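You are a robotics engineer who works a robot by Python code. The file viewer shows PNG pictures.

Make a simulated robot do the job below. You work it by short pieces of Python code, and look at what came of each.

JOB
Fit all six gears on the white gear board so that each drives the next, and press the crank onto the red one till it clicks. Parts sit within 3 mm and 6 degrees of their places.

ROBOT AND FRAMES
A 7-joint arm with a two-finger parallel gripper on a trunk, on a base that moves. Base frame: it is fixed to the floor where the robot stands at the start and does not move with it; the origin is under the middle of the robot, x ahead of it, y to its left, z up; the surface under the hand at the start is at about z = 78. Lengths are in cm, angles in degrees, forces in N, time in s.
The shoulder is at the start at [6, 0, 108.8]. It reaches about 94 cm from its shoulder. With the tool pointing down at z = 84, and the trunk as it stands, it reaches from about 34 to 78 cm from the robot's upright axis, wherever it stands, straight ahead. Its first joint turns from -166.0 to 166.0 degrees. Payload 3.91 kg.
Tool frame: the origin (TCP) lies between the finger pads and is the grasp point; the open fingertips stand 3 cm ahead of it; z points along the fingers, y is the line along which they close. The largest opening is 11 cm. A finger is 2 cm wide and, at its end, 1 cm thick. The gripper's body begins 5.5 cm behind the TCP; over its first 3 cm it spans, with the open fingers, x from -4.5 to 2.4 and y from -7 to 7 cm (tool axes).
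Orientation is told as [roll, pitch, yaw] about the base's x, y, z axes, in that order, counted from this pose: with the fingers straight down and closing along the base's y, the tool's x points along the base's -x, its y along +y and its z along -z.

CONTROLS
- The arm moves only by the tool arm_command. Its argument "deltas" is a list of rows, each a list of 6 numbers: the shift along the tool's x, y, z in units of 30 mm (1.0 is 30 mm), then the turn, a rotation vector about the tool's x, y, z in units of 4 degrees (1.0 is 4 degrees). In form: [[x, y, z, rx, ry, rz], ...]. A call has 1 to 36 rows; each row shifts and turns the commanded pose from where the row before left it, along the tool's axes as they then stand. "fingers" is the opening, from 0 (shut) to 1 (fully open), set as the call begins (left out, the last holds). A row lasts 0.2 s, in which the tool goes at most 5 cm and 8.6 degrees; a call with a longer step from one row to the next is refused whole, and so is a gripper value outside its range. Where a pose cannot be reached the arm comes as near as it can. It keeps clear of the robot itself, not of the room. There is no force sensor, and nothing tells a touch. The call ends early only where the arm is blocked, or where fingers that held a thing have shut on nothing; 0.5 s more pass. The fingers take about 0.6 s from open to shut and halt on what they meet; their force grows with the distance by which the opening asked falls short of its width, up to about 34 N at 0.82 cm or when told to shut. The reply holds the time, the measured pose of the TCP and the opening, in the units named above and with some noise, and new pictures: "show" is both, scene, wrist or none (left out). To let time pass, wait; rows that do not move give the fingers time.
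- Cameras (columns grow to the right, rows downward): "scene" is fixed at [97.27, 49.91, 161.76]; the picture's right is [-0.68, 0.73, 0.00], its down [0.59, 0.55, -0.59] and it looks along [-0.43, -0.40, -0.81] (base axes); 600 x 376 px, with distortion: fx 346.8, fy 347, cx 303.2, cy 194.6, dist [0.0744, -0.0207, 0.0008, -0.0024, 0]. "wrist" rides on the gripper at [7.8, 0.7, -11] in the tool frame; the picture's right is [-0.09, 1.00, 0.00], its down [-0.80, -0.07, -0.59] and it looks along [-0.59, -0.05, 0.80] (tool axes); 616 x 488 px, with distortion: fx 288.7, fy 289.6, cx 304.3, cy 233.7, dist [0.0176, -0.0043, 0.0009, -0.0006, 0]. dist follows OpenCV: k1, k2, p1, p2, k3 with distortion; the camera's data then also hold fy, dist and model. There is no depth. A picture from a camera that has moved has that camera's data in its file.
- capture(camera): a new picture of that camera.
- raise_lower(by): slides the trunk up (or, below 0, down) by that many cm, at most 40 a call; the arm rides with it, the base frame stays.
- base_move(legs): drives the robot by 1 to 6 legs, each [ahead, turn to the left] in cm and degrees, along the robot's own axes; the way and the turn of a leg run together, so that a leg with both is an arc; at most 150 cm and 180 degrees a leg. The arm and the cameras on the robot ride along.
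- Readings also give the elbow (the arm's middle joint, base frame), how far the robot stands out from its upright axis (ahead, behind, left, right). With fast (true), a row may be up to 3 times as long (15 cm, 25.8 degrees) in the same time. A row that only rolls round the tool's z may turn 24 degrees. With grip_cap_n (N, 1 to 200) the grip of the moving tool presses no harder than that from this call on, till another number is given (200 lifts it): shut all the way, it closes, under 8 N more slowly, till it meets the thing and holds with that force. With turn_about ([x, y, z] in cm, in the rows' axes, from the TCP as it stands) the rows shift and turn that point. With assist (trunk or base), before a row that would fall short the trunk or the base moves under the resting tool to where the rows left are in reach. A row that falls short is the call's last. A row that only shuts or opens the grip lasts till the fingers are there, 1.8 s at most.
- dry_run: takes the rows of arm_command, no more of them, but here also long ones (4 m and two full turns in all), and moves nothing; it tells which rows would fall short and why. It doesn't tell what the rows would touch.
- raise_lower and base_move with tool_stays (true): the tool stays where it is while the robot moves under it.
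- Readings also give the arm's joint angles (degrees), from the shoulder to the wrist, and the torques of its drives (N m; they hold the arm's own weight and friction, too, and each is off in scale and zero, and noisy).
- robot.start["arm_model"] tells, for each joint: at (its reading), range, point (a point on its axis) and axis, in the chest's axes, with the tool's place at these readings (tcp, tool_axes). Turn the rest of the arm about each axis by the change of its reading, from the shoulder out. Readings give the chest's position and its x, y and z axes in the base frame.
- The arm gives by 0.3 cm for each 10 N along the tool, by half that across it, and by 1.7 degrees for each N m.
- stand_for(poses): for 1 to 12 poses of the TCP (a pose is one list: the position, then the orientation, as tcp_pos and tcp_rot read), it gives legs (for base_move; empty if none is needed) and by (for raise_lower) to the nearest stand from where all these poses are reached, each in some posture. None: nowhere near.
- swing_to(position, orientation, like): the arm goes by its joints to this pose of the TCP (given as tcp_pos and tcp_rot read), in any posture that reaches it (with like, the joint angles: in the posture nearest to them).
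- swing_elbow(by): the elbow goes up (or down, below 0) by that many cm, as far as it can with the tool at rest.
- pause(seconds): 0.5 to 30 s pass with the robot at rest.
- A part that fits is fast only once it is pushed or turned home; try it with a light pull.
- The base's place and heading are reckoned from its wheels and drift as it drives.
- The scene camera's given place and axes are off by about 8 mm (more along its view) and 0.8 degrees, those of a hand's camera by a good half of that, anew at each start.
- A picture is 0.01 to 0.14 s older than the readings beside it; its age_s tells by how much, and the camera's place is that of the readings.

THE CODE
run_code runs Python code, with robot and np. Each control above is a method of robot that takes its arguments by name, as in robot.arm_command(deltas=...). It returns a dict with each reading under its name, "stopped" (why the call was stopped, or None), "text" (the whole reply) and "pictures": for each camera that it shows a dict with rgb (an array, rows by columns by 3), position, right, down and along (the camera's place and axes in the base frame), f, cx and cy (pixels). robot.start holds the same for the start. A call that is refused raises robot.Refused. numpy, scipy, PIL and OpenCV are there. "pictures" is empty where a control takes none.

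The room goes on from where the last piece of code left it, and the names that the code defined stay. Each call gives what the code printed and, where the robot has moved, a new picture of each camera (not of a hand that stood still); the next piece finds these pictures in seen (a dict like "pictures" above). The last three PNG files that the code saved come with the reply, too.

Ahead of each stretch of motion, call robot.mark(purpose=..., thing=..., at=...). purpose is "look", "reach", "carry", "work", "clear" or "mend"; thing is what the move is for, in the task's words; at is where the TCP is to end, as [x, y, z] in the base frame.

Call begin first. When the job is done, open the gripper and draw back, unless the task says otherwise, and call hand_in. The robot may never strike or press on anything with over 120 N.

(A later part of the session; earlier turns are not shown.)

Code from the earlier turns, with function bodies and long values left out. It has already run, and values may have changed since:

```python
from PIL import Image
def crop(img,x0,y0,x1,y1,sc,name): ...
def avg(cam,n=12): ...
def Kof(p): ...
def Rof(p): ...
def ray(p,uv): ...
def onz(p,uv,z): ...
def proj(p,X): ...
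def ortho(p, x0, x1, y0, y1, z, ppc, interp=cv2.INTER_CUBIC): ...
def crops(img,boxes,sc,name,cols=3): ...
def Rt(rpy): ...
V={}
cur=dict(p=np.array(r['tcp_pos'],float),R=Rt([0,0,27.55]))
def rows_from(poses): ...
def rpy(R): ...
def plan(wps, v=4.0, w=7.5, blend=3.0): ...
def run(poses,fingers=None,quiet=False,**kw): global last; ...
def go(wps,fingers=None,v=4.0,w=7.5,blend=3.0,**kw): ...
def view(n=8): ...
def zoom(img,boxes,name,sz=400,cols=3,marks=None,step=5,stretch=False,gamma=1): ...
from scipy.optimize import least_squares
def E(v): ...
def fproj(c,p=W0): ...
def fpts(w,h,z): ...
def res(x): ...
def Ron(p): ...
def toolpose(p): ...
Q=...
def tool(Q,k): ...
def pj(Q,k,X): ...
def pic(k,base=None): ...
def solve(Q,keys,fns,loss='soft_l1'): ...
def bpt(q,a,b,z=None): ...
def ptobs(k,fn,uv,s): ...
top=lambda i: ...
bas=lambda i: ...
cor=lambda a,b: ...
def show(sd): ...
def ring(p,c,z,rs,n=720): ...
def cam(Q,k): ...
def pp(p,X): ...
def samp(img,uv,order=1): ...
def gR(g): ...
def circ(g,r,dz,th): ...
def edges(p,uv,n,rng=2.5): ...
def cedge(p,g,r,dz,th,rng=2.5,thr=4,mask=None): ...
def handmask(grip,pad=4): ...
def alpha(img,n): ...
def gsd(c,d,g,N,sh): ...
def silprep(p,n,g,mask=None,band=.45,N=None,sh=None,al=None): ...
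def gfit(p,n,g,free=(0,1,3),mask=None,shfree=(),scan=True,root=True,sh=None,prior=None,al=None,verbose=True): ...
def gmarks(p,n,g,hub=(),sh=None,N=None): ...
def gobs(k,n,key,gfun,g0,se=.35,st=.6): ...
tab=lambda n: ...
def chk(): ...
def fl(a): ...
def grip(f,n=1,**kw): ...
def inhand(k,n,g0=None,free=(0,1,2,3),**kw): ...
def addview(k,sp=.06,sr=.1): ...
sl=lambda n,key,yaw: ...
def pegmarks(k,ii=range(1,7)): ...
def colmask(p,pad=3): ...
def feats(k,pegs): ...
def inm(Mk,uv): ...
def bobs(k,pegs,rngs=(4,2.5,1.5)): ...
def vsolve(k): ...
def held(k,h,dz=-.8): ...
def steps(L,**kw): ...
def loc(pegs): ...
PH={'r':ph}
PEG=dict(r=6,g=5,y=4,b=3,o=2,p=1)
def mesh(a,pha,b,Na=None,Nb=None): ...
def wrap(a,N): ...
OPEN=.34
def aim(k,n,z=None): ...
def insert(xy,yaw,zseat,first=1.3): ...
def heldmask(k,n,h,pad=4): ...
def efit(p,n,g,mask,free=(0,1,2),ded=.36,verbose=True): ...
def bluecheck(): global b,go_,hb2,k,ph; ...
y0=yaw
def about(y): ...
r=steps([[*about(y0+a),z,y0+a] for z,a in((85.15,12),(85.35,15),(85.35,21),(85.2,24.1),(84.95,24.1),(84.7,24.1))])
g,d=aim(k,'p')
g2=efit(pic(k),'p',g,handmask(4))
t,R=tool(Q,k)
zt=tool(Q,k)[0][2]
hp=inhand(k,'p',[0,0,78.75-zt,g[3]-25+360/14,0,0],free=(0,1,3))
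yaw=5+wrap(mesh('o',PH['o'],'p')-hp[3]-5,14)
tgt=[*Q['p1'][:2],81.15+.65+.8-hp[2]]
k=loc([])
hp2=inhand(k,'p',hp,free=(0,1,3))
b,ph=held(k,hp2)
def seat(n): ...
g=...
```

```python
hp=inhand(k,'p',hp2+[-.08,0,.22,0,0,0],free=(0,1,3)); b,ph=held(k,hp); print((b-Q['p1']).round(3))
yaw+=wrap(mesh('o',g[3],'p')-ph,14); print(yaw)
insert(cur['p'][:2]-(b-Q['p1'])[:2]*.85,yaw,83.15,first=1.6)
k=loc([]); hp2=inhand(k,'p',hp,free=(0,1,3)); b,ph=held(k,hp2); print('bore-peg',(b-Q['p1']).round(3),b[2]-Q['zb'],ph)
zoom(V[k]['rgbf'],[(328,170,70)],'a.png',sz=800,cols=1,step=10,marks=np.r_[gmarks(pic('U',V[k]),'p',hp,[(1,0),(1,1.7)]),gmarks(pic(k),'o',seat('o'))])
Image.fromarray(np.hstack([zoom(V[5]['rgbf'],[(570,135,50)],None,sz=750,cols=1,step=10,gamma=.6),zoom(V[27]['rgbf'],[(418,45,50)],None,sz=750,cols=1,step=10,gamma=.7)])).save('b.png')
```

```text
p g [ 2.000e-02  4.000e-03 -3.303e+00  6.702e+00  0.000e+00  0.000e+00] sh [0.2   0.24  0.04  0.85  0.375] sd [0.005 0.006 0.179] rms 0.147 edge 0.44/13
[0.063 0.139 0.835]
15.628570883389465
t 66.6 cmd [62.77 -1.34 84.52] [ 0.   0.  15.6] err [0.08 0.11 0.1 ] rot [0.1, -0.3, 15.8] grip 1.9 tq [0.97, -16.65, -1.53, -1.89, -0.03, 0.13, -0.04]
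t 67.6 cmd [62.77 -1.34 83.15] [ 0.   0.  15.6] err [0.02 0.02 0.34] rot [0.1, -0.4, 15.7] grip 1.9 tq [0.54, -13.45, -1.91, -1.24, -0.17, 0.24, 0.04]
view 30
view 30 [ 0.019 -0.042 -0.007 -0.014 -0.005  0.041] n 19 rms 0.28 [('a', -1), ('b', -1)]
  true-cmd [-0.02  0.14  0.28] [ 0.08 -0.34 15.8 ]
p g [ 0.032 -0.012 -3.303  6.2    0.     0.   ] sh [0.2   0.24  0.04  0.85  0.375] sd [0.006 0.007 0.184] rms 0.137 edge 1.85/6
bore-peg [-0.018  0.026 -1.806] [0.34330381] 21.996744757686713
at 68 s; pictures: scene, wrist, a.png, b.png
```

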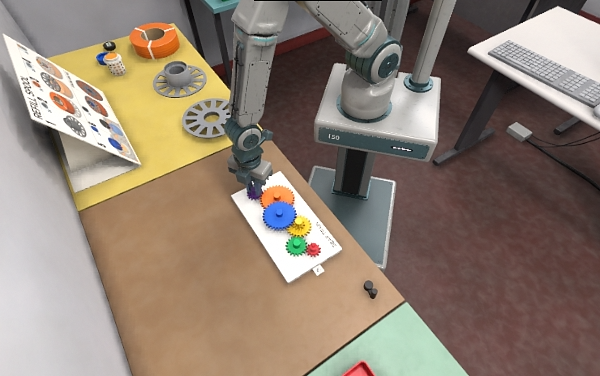

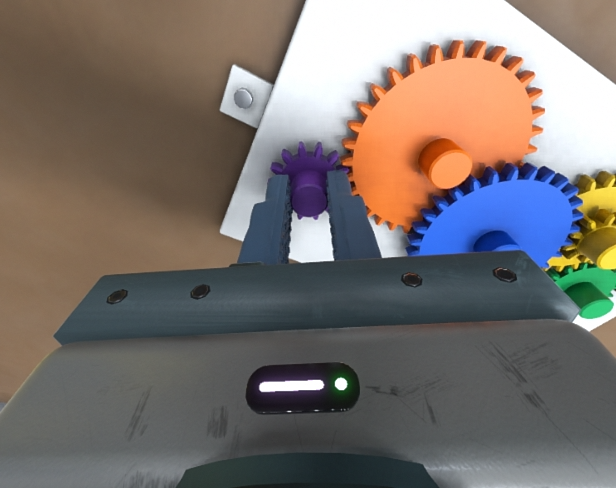

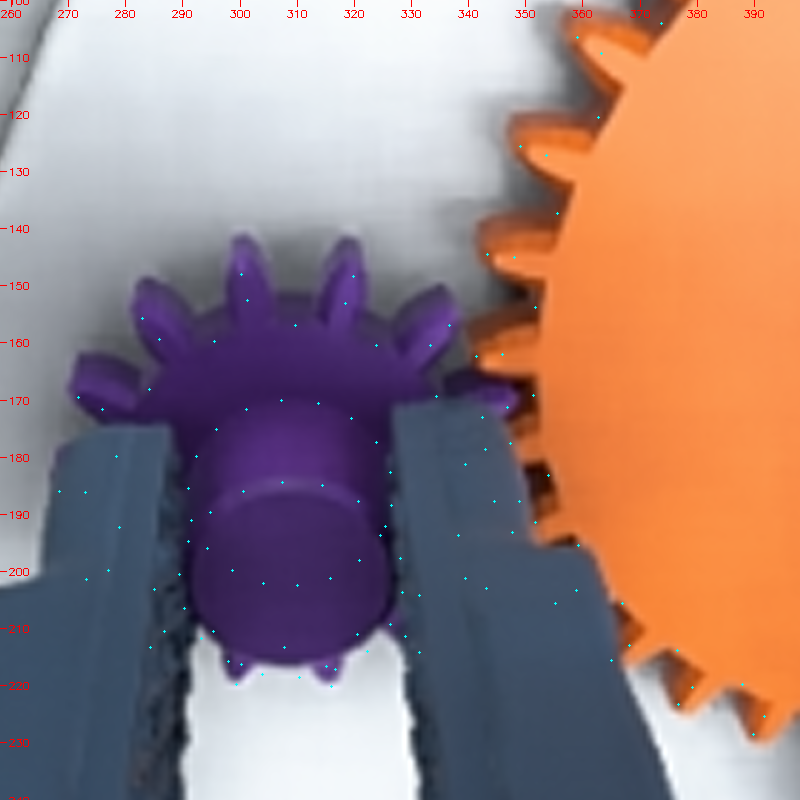

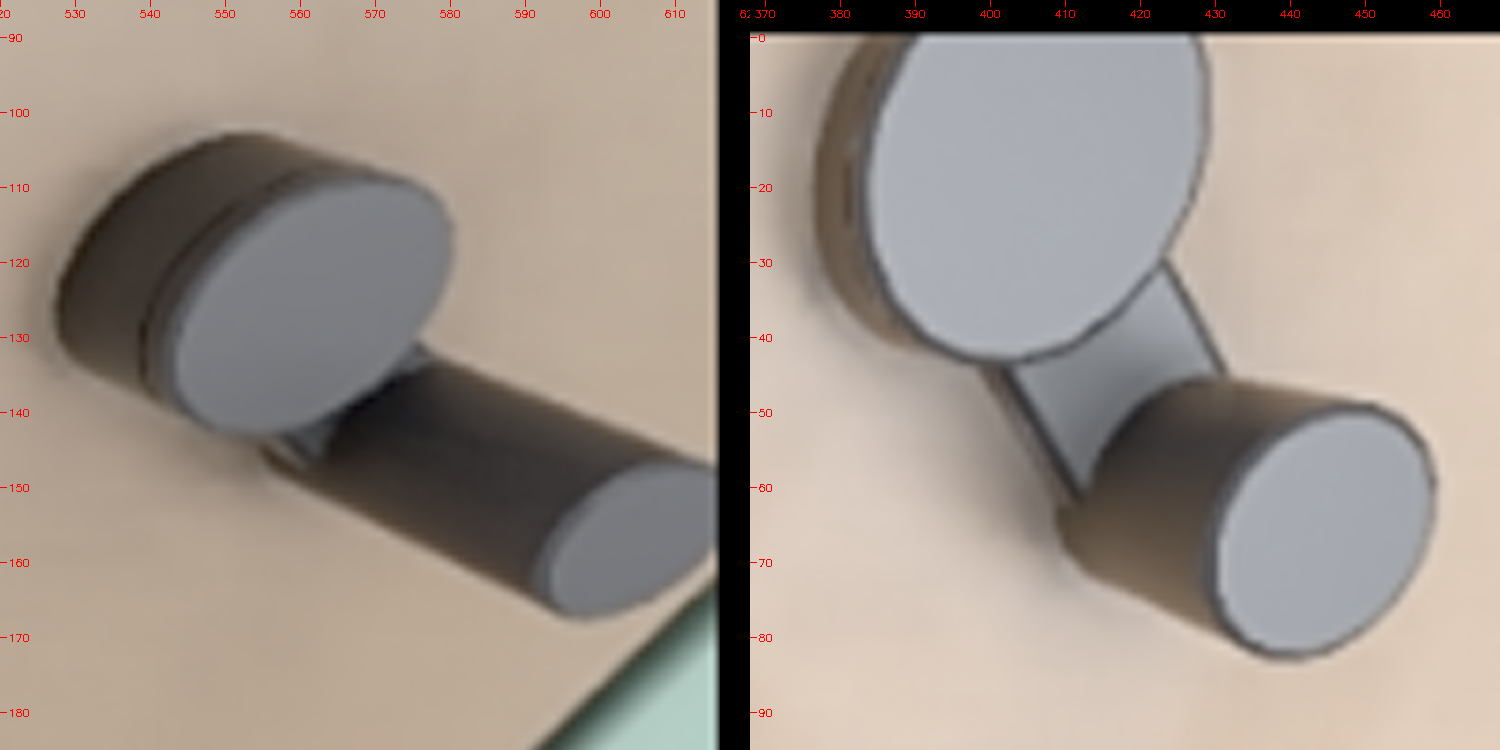

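```python
PH['p']=ph
def tri(obs):
    A=np.zeros((3,3)); B=np.zeros(3)
    for k_,uv in obs:
        p=pic(k_); d=ray(p,uv)[0]; Pm=np.eye(3)-np.outer(d,d); A+=Pm; B+=Pm@p['position']
    return np.linalg.solve(A,B)
ch=tri([(5,(561.3,126)),(27,(406,16.5))]); ck=tri([(5,(605.5,157)),(27,(444.5,66))]); print(ch,ck)
def cfit(ps,c,r,free=(0,1,2,3),masks=None,ths=np.arange(0,360,6.),rngs=(3,1.5)):
    x0=np.r_[c,r]; free=list(free)
    for rng in rngs:
        D=[(p,)+cedge(p,np.r_[x0[:3],0,0,0],x0[3],0,ths,rng,3,None if masks is None else masks[i]) for i,p in enumerate(ps)]
        def f(x):
            a=x0.copy(); a[free]=x; return np.concatenate([((pp(p,circ(np.r_[a[:3],0,0,0],a[3],0,th))-m)*nn).sum(1)/.4 for p,th,m,nn in D])
        o=least_squares(f,x0[free],loss='soft_l1'); x0[free]=o.x
    print('circle',x0.round(3),np.median(abs(o.fun)).round(2),len(o.fun)); return x0
ps=[pic(j) for j in(5,6,7,27,28)]
CH=cfit(ps,ch,1.1); CK=cfit(ps,ck,.75)
d=CK[:2]-CH[:2]; cang=np.degrees(np.arctan2(d[1],d[0])); print(np.linalg.norm(d),cang)
def cm(p,*cs): return np.concatenate([pp(p,circ(np.r_[c[:3],0,0,0],c[3],0,np.arange(0,360,15.))) for c in cs])
CB=np.r_[CH[:2],78,CH[3]+.05]
Image.fromarray(np.hstack([zoom(V[j]['rgbf'],[(*c,50)],None,sz=750,cols=1,step=10,gamma=.6,marks=cm(pic(j),CH,CK,CB)) for j,c in((5,(570,135)),(27,(418,45)))])).save('b.png')
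ps=[pic(j) for j in(11,12,15,16,23,24)]
SHF=cfit(ps,[*Q['p6'][:2],82.65],.4); HUB=cfit(ps[:2],[*Q['p6'][:2],81.55],.92,free=(2,3))
Image.fromarray(np.hstack([zoom(V[j]['rgbf'],[(*pj(Q,j,[*Q['p6'][:2],81.3]),35)],None,sz=550,cols=1,step=10,marks=cm(pic(j),SHF,HUB)) for j in(12,16,24)])).save('a.png')
```

```text
[63.09881137 39.69594544 79.50891543] [64.24675735 41.84601087 81.3667927 ]
circle [63.042 39.642 79.589  1.079] 0.8 212
circle [64.268 41.897 81.276  0.68 ] 0.83 137
2.566679366517969 61.475050238653786
circle [65.227 23.589 82.668  0.39 ] 0.5 314
circle [65.219 23.596 81.418  0.998] 0.87 91
at 68 s; pictures: b.png, a.png
```

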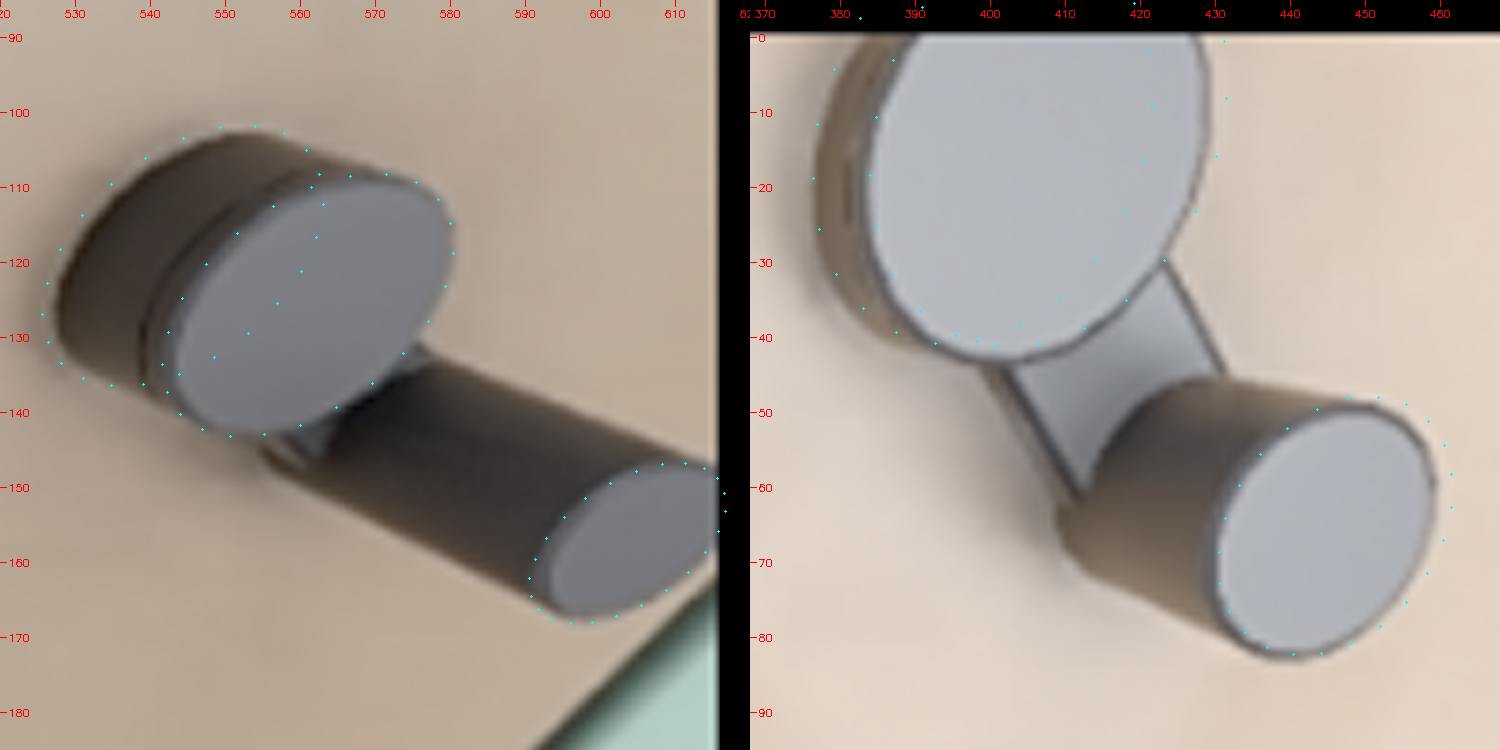

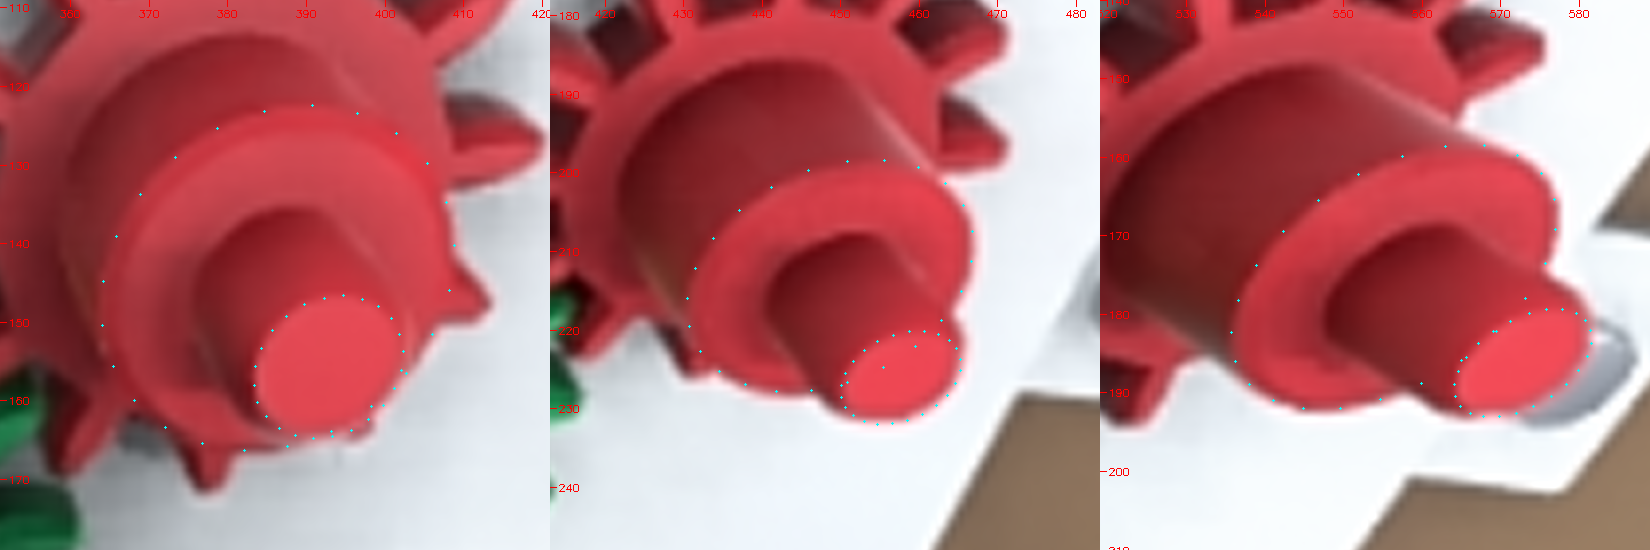

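```python
robot.mark(purpose='clear',thing='purple gear',at=fl([*cur['p'][:2],88]))
grip(.37)
tgt=[63.07,39.67,85.2]; cy=61.6
P_=plan([[*cur['p'][:2],89.5,yaw],[*tgt[:2],88.5,cy],tgt+[cy]],blend=2.5)
print(robot.dry_run(deltas=rows_from(P_))['text'])
robot.mark(purpose='reach',thing='crank',at=fl([*tgt[:2],81.3]))
run(P_)
k=loc([]); Mk=handmask(4.2,2)
c1=cfit([pic(k)],[63.07,39.67,79.55],1.06,free=(0,1,3),masks=[Mk],rngs=(5,3,1.5)); c2=cfit([pic(k)],[*(c1[:2]+CK[:2]-CH[:2]),81.3],.68,free=(0,1,3),masks=[Mk],rngs=(4,2,1.5))
t,R=tool(Q,k); d=c1[:2]-(t+R@[0,0,2.4])[:2]; e=c2[:2]-c1[:2]; print(d,np.linalg.norm(e),np.degrees(np.arctan2(e[1],e[0])))
zoom(V[k]['rgbf'],[(308,185,60)],'a.png',sz=800,cols=1,step=10,gamma=.7,marks=cm(pic(k),c1,c2,np.r_[c1[:2],77.95,1.1]));
```

```text
t 68.2 cmd [62.77 -1.34 83.15] [ 0.   0.  15.6] err [-0.21 -0.11 -0.05] rot [-0.2, 0.2, 15.7] grip 4.09 tq [-0.48, -17.76, -0.63, -2.32, 0.07, -0.1, -0.04]
every row is in reach
t 71.4 cmd [63.07 39.67 85.2 ] [ 0.   0.  61.6] err [-0.22  0.07  0.01] rot [-0.1, 0.3, 61.3] grip 4.09 tq [-0.05, -22.12, -0.04, -4.06, 0.1, -0.12, -0.05]
view 31
view 31 [0. 0. 0. 0. 0. 0.] n 6 rms 0.0 []
  true-cmd [-0.14  0.16  0.07] [-0.13  0.36 61.47]
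circle [63.176 39.804 79.55   1.06 ] 1.23 56
circle [64.36  42.014 81.3    0.669] 0.62 56
[ 0.25017384 -0.01481356] 2.507055466054937 61.809947074105175
at 71 s; pictures: scene, wrist, a.png
```

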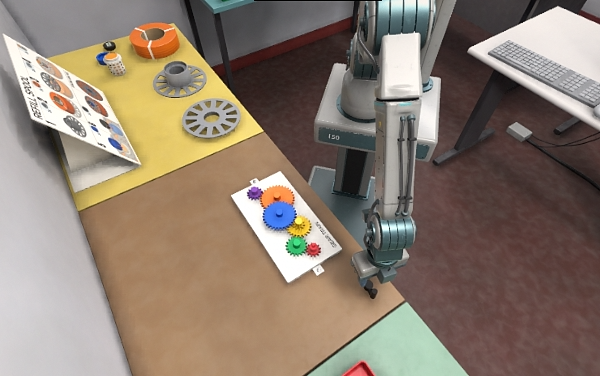

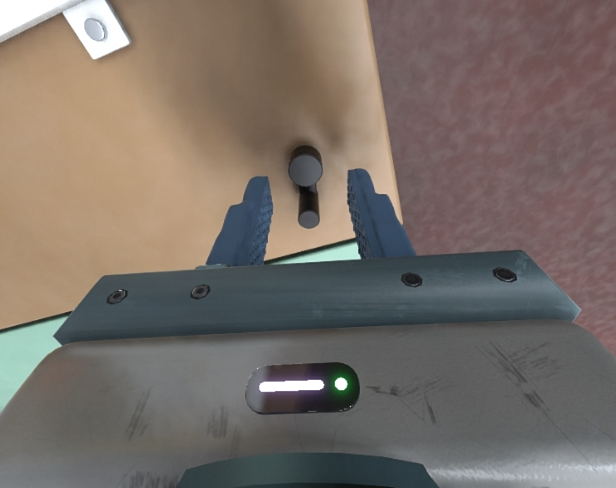

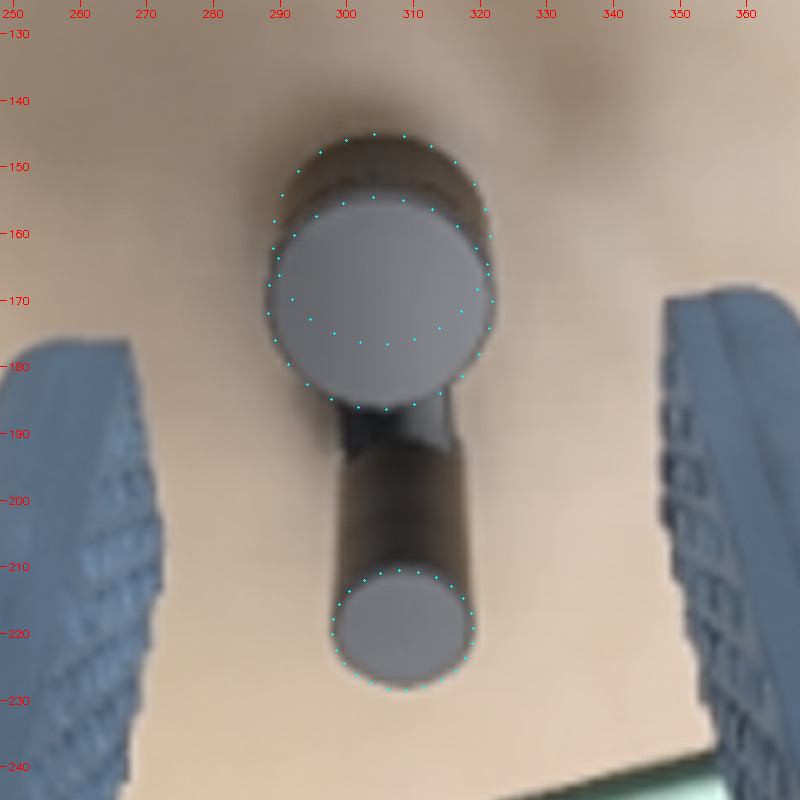

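```python
go([[*(cur['p'][:2]+d*.8),81.3,cy+.2]],v=2.5); grip(0)
k=loc([]); zt=tool(Q,k)[0][2]; print(zt)
def crank_in_hand(k,c0,c20):
    p=pic('U',V[k]); Mk=handmask(V[k]['grip']+.25,0)
    a=cfit([p],c0[:3],1.06,free=(0,1),masks=[Mk],rngs=(4,2.5,1.5)); b=cfit([p],c20[:3],.67,free=(0,1),masks=[Mk],rngs=(4,2.5,1.5))
    cfit([p],a[:3],1.06,free=(0,1,2),masks=[Mk],rngs=(1.5,))
    return a,b
h1,h2=crank_in_hand(k,[0,0,79.55-zt],[2.5,0,81.3-zt])
im1=zoom(V[k]['rgbf'],[(308,210,60)],None,sz=750,cols=1,step=10,gamma=.7,marks=cm(pic('U',V[k]),h1,h2,np.r_[h1[:2],h1[2]-1.6,1.1]))
yaw=44; tgt=[*SHF[:2],82.67+.65+1.6-h1[2]]
robot.mark(purpose='carry',thing='crank',at=fl(tgt))
go([[*cur['p'][:2],88.3,cy],[*tgt[:2],88.3,yaw],tgt+[yaw]],blend=2)
k=loc([]); h1b,h2b=crank_in_hand(k,h1,h2)
hc=np.r_[h1b[:3],0,0,0]; b,_=held(k,hc,-1.6); print('bore-shaft',(b-SHF[:3]).round(3))
im2=zoom(V[k]['rgbf'],[(308,200,70)],None,sz=750,cols=1,step=10,gamma=.7,marks=np.r_[cm(pic('U',V[k]),h1,h2,np.r_[h1[:2],h1[2]-1.6,1.1]),gmarks(pic(k),'r',seat('r'))])
Image.fromarray(np.hstack([im1,im2])).save('a.png')
```

```text
t 72.4 cmd [63.27 39.66 81.3 ] [ 0.   0.  61.8] err [-0.08  0.05  0.09] rot [-0.2, 0.2, 61.9] grip 4.09 tq [-0.72, -22.17, -0.01, -4.19, 0.08, -0.16, -0.07]
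t 73.0 cmd [63.27 39.66 81.3 ] [ 0.   0.  61.8] err [-0.09  0.06  0.08] rot [-0.2, 0.2, 61.9] grip 2.05 tq [-0.01, -21.87, 0.37, -3.84, 0.13, -0.11, -0.04]
view 32
view 32 [0. 0. 0. 0. 0. 0.] n 6 rms 0.0 []
  true-cmd [-0.14  0.05  0.08] [-0.24  0.25 61.85]
81.37874591357188
circle [ 0.04   0.002 -1.829  1.06 ] 1.38 42
circle [ 2.692 -0.046 -0.079  0.67 ] 0.31 18
circle [-1.65e-01  1.00e-03 -1.46e+00  1.06e+00] 0.55 45
t 75.1 cmd [65.23 23.59 86.75] [ 0.  0. 44.] err [-0.17 -0.02  0.13] rot [0.1, 0.0, 44.3] grip 2.05 tq [-0.91, -18.93, -0.44, -3.59, 0.02, -0.18, -0.05]
view 33
view 33 [ 0.009  0.124  0.028  0.043  0.003 -0.017] n 38 rms 0.38 [('a', -1), ('a', 1), ('b', 1), 1, 2, 3, 4]
  true-cmd [-0.18  0.08 -0.08] [4.000e-02 1.100e-01 4.432e+01]
circle [ 0.079  0.002 -1.829  1.06 ] 1.04 45
circle [ 2.638 -0.126 -0.079  0.67 ] 0.66 16
circle [ 0.197 -0.    -2.012  1.06 ] 0.83 46
bore-shaft [-0.126  0.138  0.573]
at 75 s; pictures: scene, wrist, a.png
```

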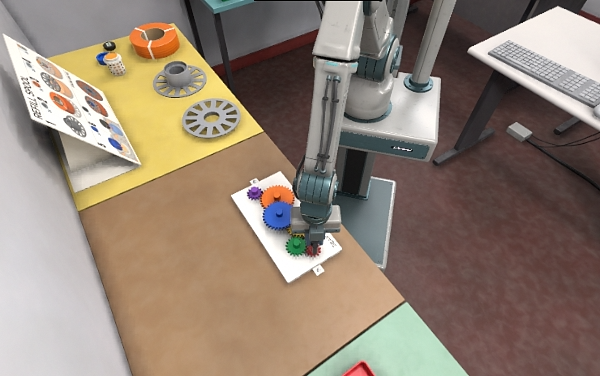

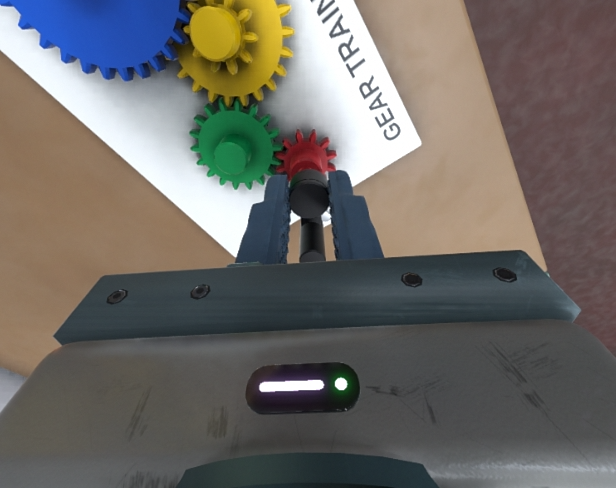

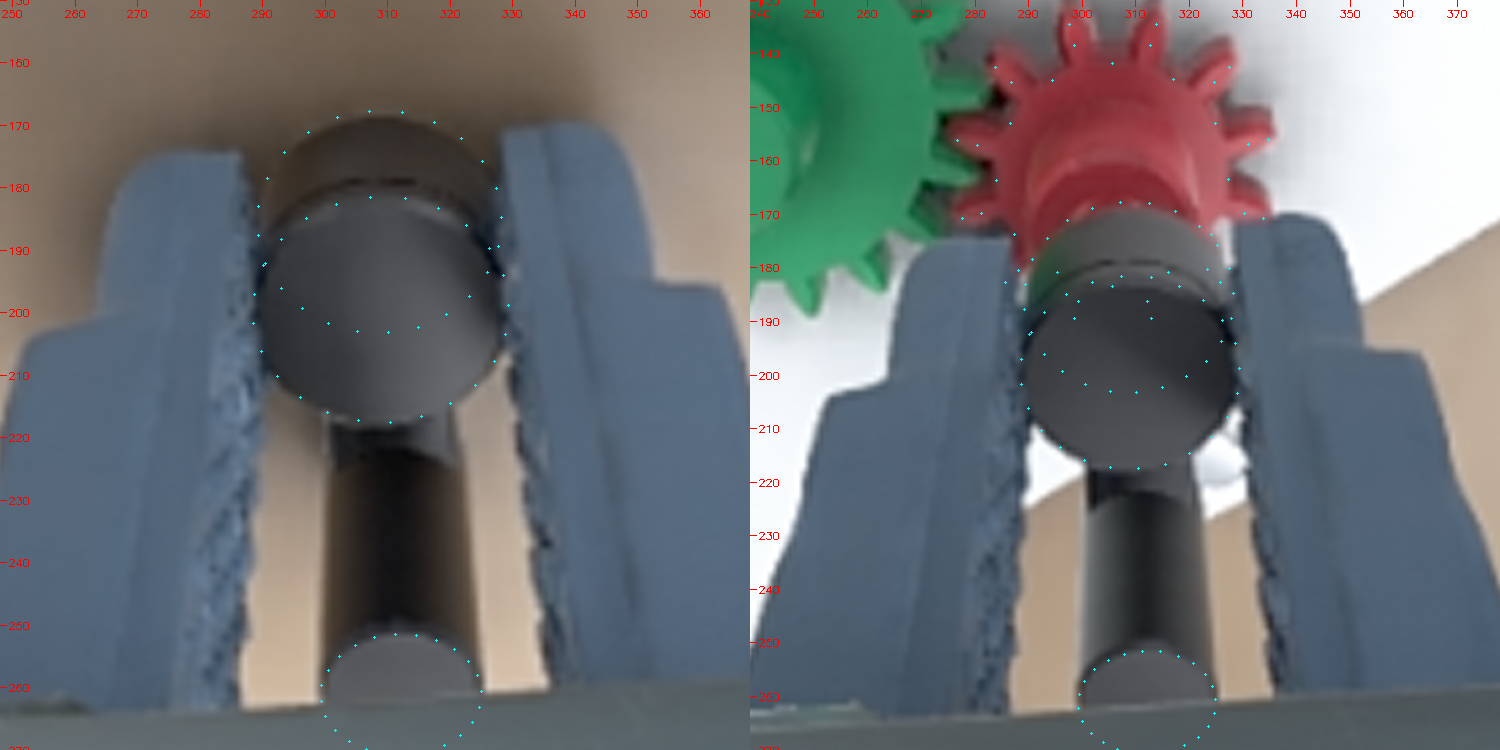

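```python
hc[0]=.04; b,_=held(k,hc,-1.6); print((b-SHF[:3]).round(3))
xy=cur['p'][:2]-(b-SHF[:3])[:2]*.8
robot.mark(purpose='work',thing='crank',at=fl([*xy,84.9]))
steps([[*xy,z,yaw] for z in(86.55,86.2,85.9,85.6)])
def crankcheck():
    global k,b
    k=loc([]); p=pic('U',V[k]); Mk=handmask(V[k]['grip']+.25,0)
    a=cfit([p],h1[:3],1.06,free=(1,2),masks=[Mk],ths=np.arange(-70,71,5.),rngs=(4,2.5,1.5)); a2=cfit([p],h2[:3],.67,free=(1,2),masks=[Mk],rngs=(4,2.5,1.5))
    b,_=held(k,hc,-1.6); print('bore-shaft',(b-SHF[:3]).round(3),'tool z',tool(Q,k)[0][2])
    zoom(V[k]['rgbf'],[(308,200,70)],'a.png',sz=800,cols=1,step=10,gamma=.7,marks=np.r_[cm(p,h1,h2,np.r_[h1[:2],h1[2]-1.6,1.1]),gmarks(pic(k),'r',seat('r'))])
crankcheck()
```

```text
[-0.154  0.11   0.573]
t 76.1 cmd [65.35 23.5  85.6 ] [ 0.  0. 44.] err [-0.05  0.1   0.09] rot [0.1, 0.1, 44.3] grip 2.05 tq [-0.6, -19.04, -0.29, -3.97, 0.02, -0.15, -0.01]
view 34
view 34 [-0.139 -0.073  0.041 -0.027  0.006  0.01 ] n 37 rms 0.51 [('a', -1), ('a', 1), ('b', 1), 1, 2, 3, 4]
  true-cmd [-0.17  0.1  -0.03] [ 0.1   0.13 44.41]
circle [ 0.04  -0.003 -1.772  1.06 ] 0.45 26
circle [ 2.692 -0.127 -0.153  0.67 ] 1.23 19
bore-shaft [-0.032  0.041 -0.522] tool z 85.57478092494209
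at 76 s; pictures: scene, wrist, a.png
```

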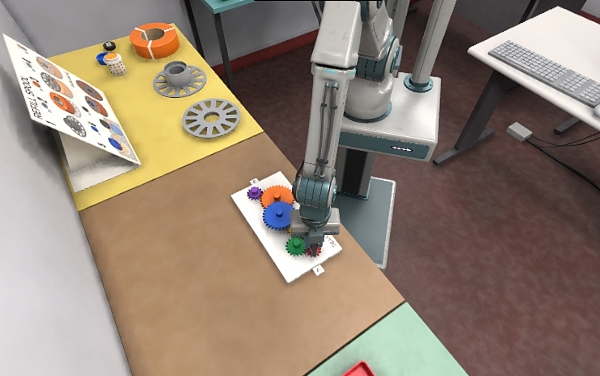

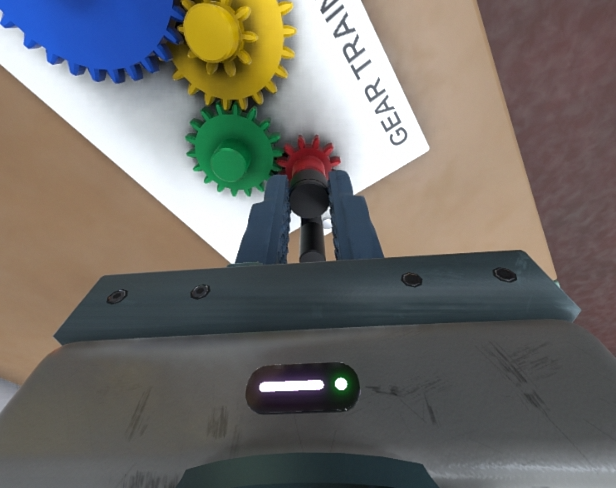

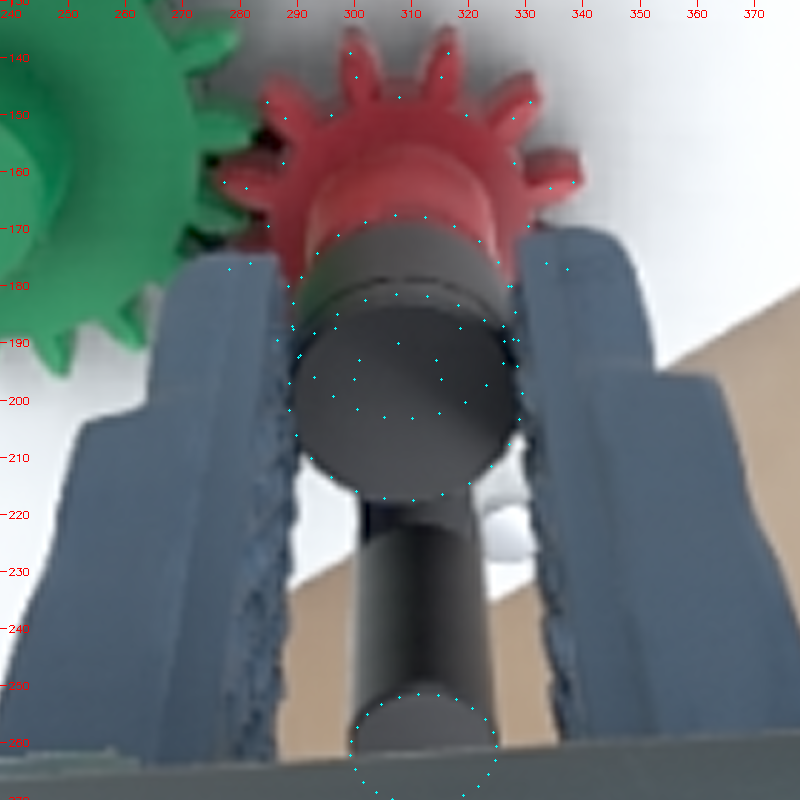

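```python
steps([[*xy,z,yaw] for z in(85.3,84.95,84.65)]); crankcheck()
steps([[*xy,z,yaw] for z in(84.35,84.05,83.8)]); crankcheck()
```

```text
t 76.9 cmd [65.35 23.5  84.65] [ 0.  0. 44.] err [-0.28 -0.02  0.59] rot [-0.1, -0.1, 44.3] grip 2.05 tq [0.48, -13.82, 0.12, -1.98, 0.21, -0.61, -0.07]
view 35
view 35 [-0.078  0.069 -0.031  0.025  0.033 -0.041] n 37 rms 0.39 [('a', -1), ('a', 1), ('b', 1), 1, 2, 3, 4]
  true-cmd [-0.19  0.07  0.42] [-4.000e-02  5.000e-02  4.439e+01]
circle [ 0.04  -0.004 -1.775  1.06 ] 0.39 26
circle [ 2.692 -0.129 -0.134  0.67 ] 0.9 16
bore-shaft [-0.038  0.005 -1.023] tool z 85.07374139667478
t 77.8 cmd [65.35 23.5  83.8 ] [ 0.  0. 44.] err [-0.02  0.01  1.08] rot [0.0, -0.2, 44.3] grip 2.05 tq [-0.3, -6.62, -0.98, 0.19, -0.1, -0.81, -0.01]
view 36
view 36 [-0.169  0.1    0.006  0.043  0.035  0.005] n 36 rms 0.61 [('a', -1), ('a', 1), ('b', 1), 1, 2, 3, 4]
  true-cmd [-0.18  0.08  1.03] [-0.   -0.21 44.3 ]
circle [ 0.04  -0.005 -1.556  1.06 ] 0.38 25
circle [ 2.692 -0.05   0.089  0.67 ] 2.05 13
bore-shaft [-0.018  0.031 -1.271] tool z 84.82505980292844
at 78 s; pictures: scene, wrist, a.png
```

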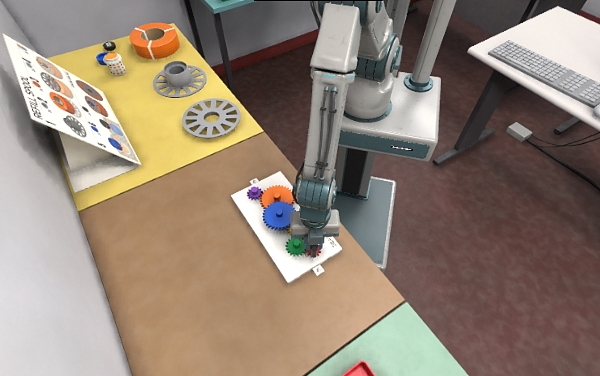

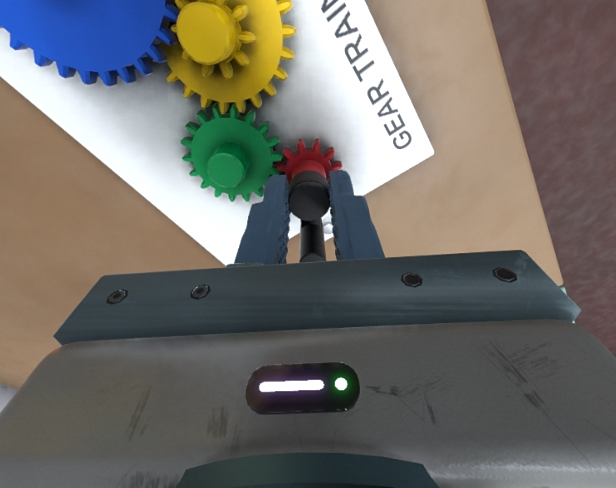

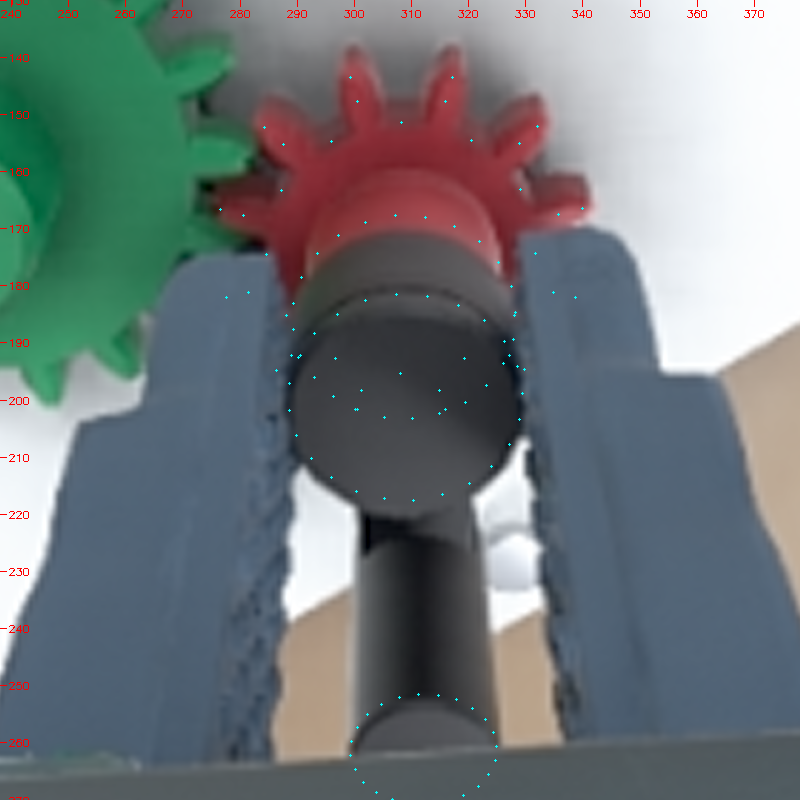

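```python
def near(p,c,w=70): d=p['position'][:2]-c[:2]; return np.degrees(np.arctan2(d[1],d[0]))+np.arange(-w,w+1,5.)
for j in(11,12,15,16,23,24):
    p=pic(j); print('view',j)
    s_=cfit([p],SHF[:3],.39,free=(0,1)); 
    cfit([p],[*s_[:2],81.5],.5,free=(2,),ths=near(p,s_,50),rngs=(2,1.5))
    cfit([p],[*s_[:2],79.86],1.0,free=(2,),ths=near(p,s_,50),rngs=(2,1.5))
for j in(5,6,7):
    p=pic(j); print('crank view',j)
    s_=cfit([p],[63.08,39.68,79.55],1.05,free=(0,1,3)); cfit([p],[*s_[:2],78],1.1,free=(2,),ths=near(p,s_,60)); cfit([p],[*s_[:2],78],1.1,free=(2,3),ths=near(p,s_,85))
Sx=avg('scene',10); zoom(Sx['rgbf'],[(313,243,22)],'a.png',sz=700,cols=1,gamma=.7);
```

```text
view 11
circle [65.229 23.582 82.668  0.39 ] 0.53 45
circle [65.229 23.582 81.508  0.5  ] 0.28 21
circle [65.229 23.582 79.759  1.   ] 0.11 19
view 12
circle [65.228 23.59  82.668  0.39 ] 0.27 53
circle [65.228 23.59  81.527  0.5  ] 0.15 21
circle [65.228 23.59  79.789  1.   ] 0.26 19
view 15
circle [65.226 23.584 82.668  0.39 ] 0.44 54
circle [65.226 23.584 81.562  0.5  ] 0.12 21
circle [65.226 23.584 79.852  1.   ] 0.09 21
view 16
circle [65.222 23.591 82.668  0.39 ] 0.5 53
circle [65.222 23.591 81.569  0.5  ] 0.17 21
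circle [65.222 23.591 79.851  1.   ] 0.1 21
view 23
circle [65.223 23.605 82.668  0.39 ] 0.47 52
circle [65.223 23.605 81.552  0.5  ] 0.22 21
circle [65.223 23.605 79.835  1.   ] 0.21 21
view 24
circle [65.218 23.585 82.668  0.39 ] 0.59 53
circle [65.218 23.585 81.565  0.5  ] 0.1 21
circle [65.218 23.585 79.852  1.   ] 0.16 21
crank view 5
circle [63.032 39.736 79.55   1.047] 0.61 58
circle [63.032 39.736 77.989  1.1  ] 0.45 25
circle [63.032 39.736 77.976  1.091] 0.62 35
crank view 6
circle [63.044 39.685 79.55   1.075] 0.7 52
circle [63.044 39.685 78.026  1.1  ] 0.15 25
circle [63.044 39.685 78.002  1.084] 0.26 35
crank view 7
circle [63.044 39.672 79.55   1.087] 0.41 49
circle [63.044 39.672 78.037  1.1  ] 0.11 25
circle [63.044 39.672 78.013  1.082] 0.26 35
at 78 s; pictures: a.png
```

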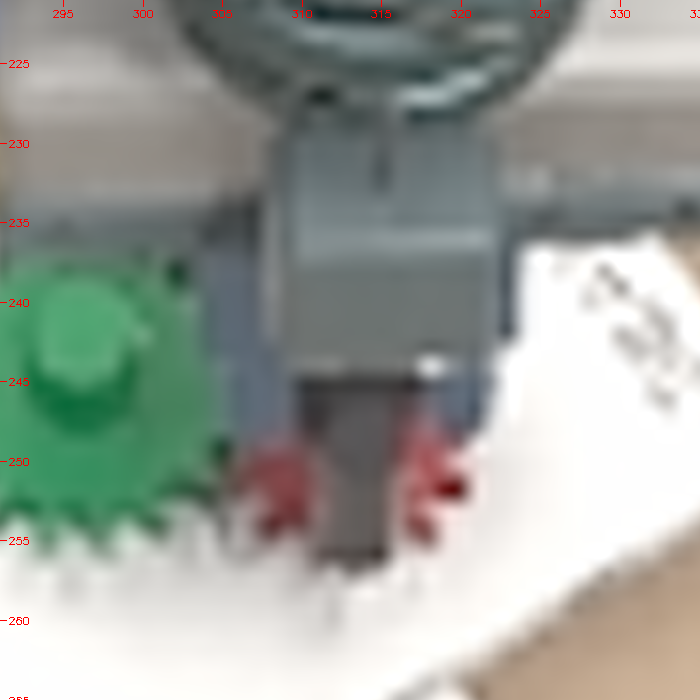

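```python
def gap(j,ax=None):
    p=pic(j); Mk=handmask(V[j]['grip']+.25,0); ax=SHF[:2]; print('view',j)
    a=cfit([p],[*ax,79.85],1.0,free=(2,),ths=near(p,ax,45),rngs=(2,1.5))
    b=cfit([p],[*ax,81.7 if j!=34 else 82.2],1.09,free=(2,),ths=near(p,ax,45),rngs=(2.5,1.5))
    c=cfit([p],[*ax,b[2]+1.5],1.06,free=(2,),ths=near(p,ax,70)+180,masks=[Mk],rngs=(2,1.5))
    print('  gap',b[2]-a[2]-1.71,c[2]-a[2]-1.71-1.52)
for j in(34,35,36): gap(j)
```

```text
view 34
circle [65.227 23.589 80.002  1.   ] 0.78 12
circle [65.227 23.589 81.999  1.09 ] 2.66 12
circle [65.227 23.589 83.767  1.06 ] 0.47 12
  gap 0.28684379924262604 0.5350487480536725
view 35
circle [65.227 23.589 80.004  1.   ] 0.58 15
circle [65.227 23.589 81.691  1.09 ] 0.49 19
circle [65.227 23.589 83.262  1.06 ] 0.59 25
  gap -0.02321736174082556 0.02807825046366874
view 36
circle [65.227 23.589 80.005  1.   ] 0.58 15
circle [65.227 23.589 81.696  1.09 ] 0.52 19
circle [65.227 23.589 83.274  1.06 ] 0.84 24
  gap -0.019183776382880602 0.03841183332852838
at 78 s; pictures: none, as the robot has not moved
```

```python
robot.mark(purpose='work',thing='crank',at=fl([*xy,85.3]))
steps([[*xy,z,yaw] for z in(84.4,84.9,85.15,85.3)]); crankcheck()
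p=pic(k)
for j in(36,k):
    gfit(pic(j),'r',seat('r'),free=(2,3),mask=handmask(0.1,2),scan=False)
Image.fromarray(np.hstack([zoom(V[j]['rgbf'],[(300,175,55)],None,sz=750,cols=1,step=10,gamma=.7,marks=gmarks(pic(j),'r',seat('r'))) for j in(36,k)])).save('a.png')
```

```text
t 78.9 cmd [65.35 23.5  85.3 ] [ 0.  0. 44.] err [-0.08  0.09  0.15] rot [0.1, 0.1, 44.2] grip 2.05 tq [0.05, -19.47, 0.21, -3.56, 0.13, -0.12, -0.09]
view 37
view 37 [-0.008  0.045 -0.065 -0.     0.004 -0.027] n 36 rms 0.33 [('a', -1), ('a', 1), ('b', 1), 1, 2, 3, 4]
  true-cmd [-0.14  0.09 -0.05] [ 0.12  0.05 44.46]
circle [ 0.04  -0.012 -1.538  1.06 ] 0.31 25
circle [ 2.692 -0.023  0.158  0.67 ] 0.36 7
bore-shaft [ 0.003  0.03  -0.849] tool z 85.2471497055116
r g [65.219 23.596 80.271 -5.808  0.     0.   ] sh [0.2   0.24  0.04  0.85  0.375] sd [0.018 0.213] rms 0.288 edge 2.06/6
r g [65.219 23.596 80.706 -5.399  0.     0.   ] sh [0.2   0.24  0.04  0.85  0.375] sd [0.018 0.22 ] rms 0.295 edge 1.87/7
at 79 s; pictures: scene, wrist, a.png
```

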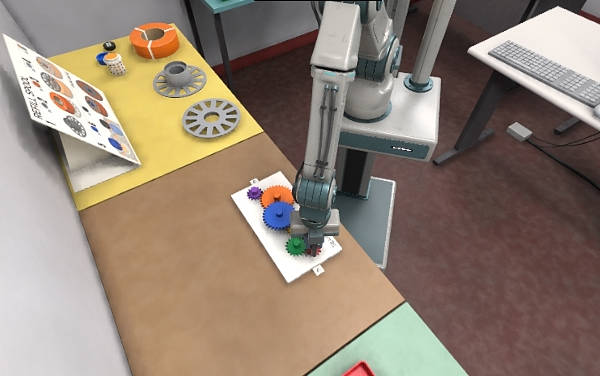

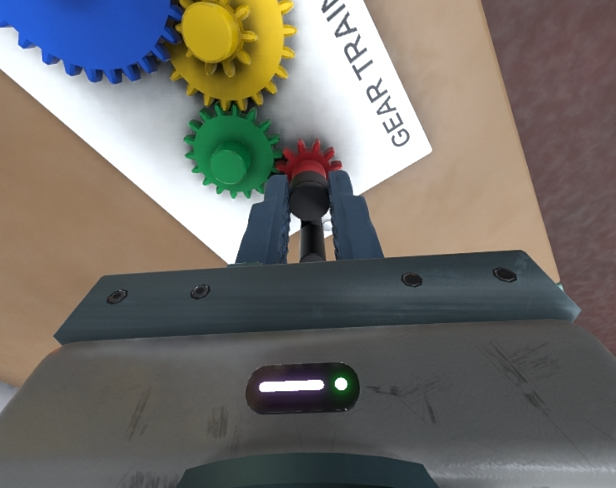

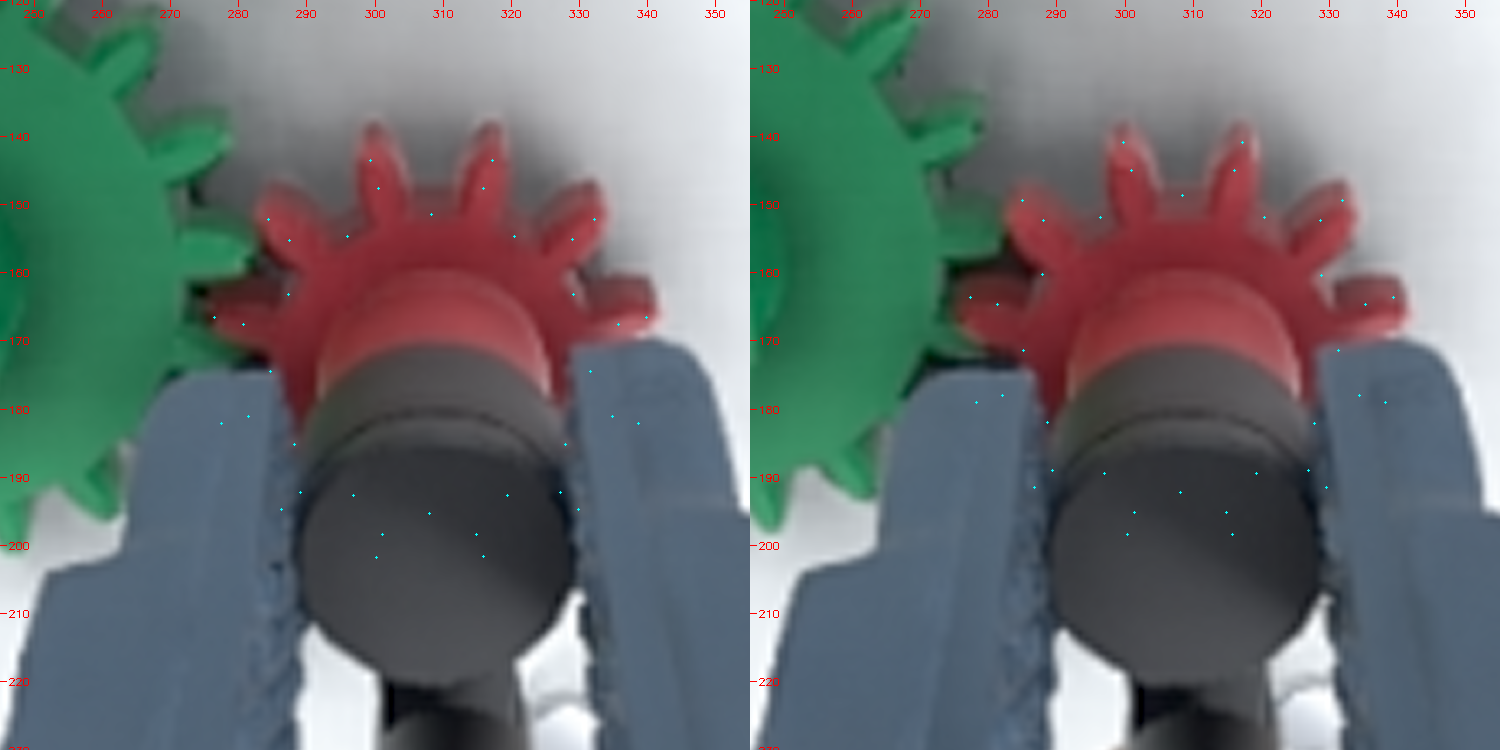

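```python
robot.mark(purpose='work',thing='crank',at=fl([*xy,84.8]))
steps([[*xy,z,yaw] for z in(85.05,84.75,84.5)]); crankcheck(); gap(k)
robot.mark(purpose='clear',thing='crank',at=[63.5,13,97])
grip(.37)
go([[*xy,91,yaw],[63.5,13,97,-8]],blend=2.5)
k=loc([]); p=pic(k); Mk=handmask(4.2,2)
crop(V[k]['rgb'],100,0,520,240,3.5,'a.png')
```

```text
t 79.7 cmd [65.35 23.5  84.5 ] [ 0.  0. 44.] err [-0.32  0.05  0.31] rot [0.1, -0.2, 44.4] grip 2.05 tq [0.52, -13.44, -0.82, -3.05, 0.0, -0.46, -0.06]
view 38
view 38 [-0.043  0.002 -0.025 -0.075  0.009  0.046] n 36 rms 0.36 [('a', -1), ('a', 1), ('b', 1), 1, 2, 3, 4]
  true-cmd [-0.18  0.07  0.31] [ 0.09 -0.18 44.41]
circle [ 0.04  -0.012 -1.537  1.06 ] 0.33 25
circle [ 2.692 -0.037  0.151  0.67 ] 0.58 10
bore-shaft [-0.026  0.024 -1.281] tool z 84.81488220725362
view 38
circle [65.227 23.589 79.989  1.   ] 0.35 15
circle [65.227 23.589 81.684  1.09 ] 0.47 19
circle [65.227 23.589 83.269  1.06 ] 0.59 24
  gap -0.01463180863439728 0.050000000184372784
t 80.4 cmd [65.35 23.5  84.5 ] [ 0.  0. 44.] err [-0.02  0.14  0.07] rot [0.0, -0.1, 43.9] grip 4.04 tq [-0.65, -19.35, -0.38, -3.4, 0.07, -0.14, -0.01]
t 82.7 cmd [63.5 13.  97. ] [ 0.  0. -8.] err [-0.13  0.04 -0.06] rot [0.0, 0.0, -8.1] grip 4.04 tq [-0.27, -14.88, -1.24, -5.11, 0.0, 0.0, -0.07]
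view 39
view 39 [-0.02   0.009  0.024 -0.025  0.021  0.046] n 77 rms 0.27 [('a', -1), ('b', -1), ('a', 1), ('b', 1), 0, 1, 2, 3, 4]
  true-cmd [-0.14  0.06 -0.14] [ 0.01 -0.02 -7.99]
at 83 s; pictures: scene, wrist, a.png
```

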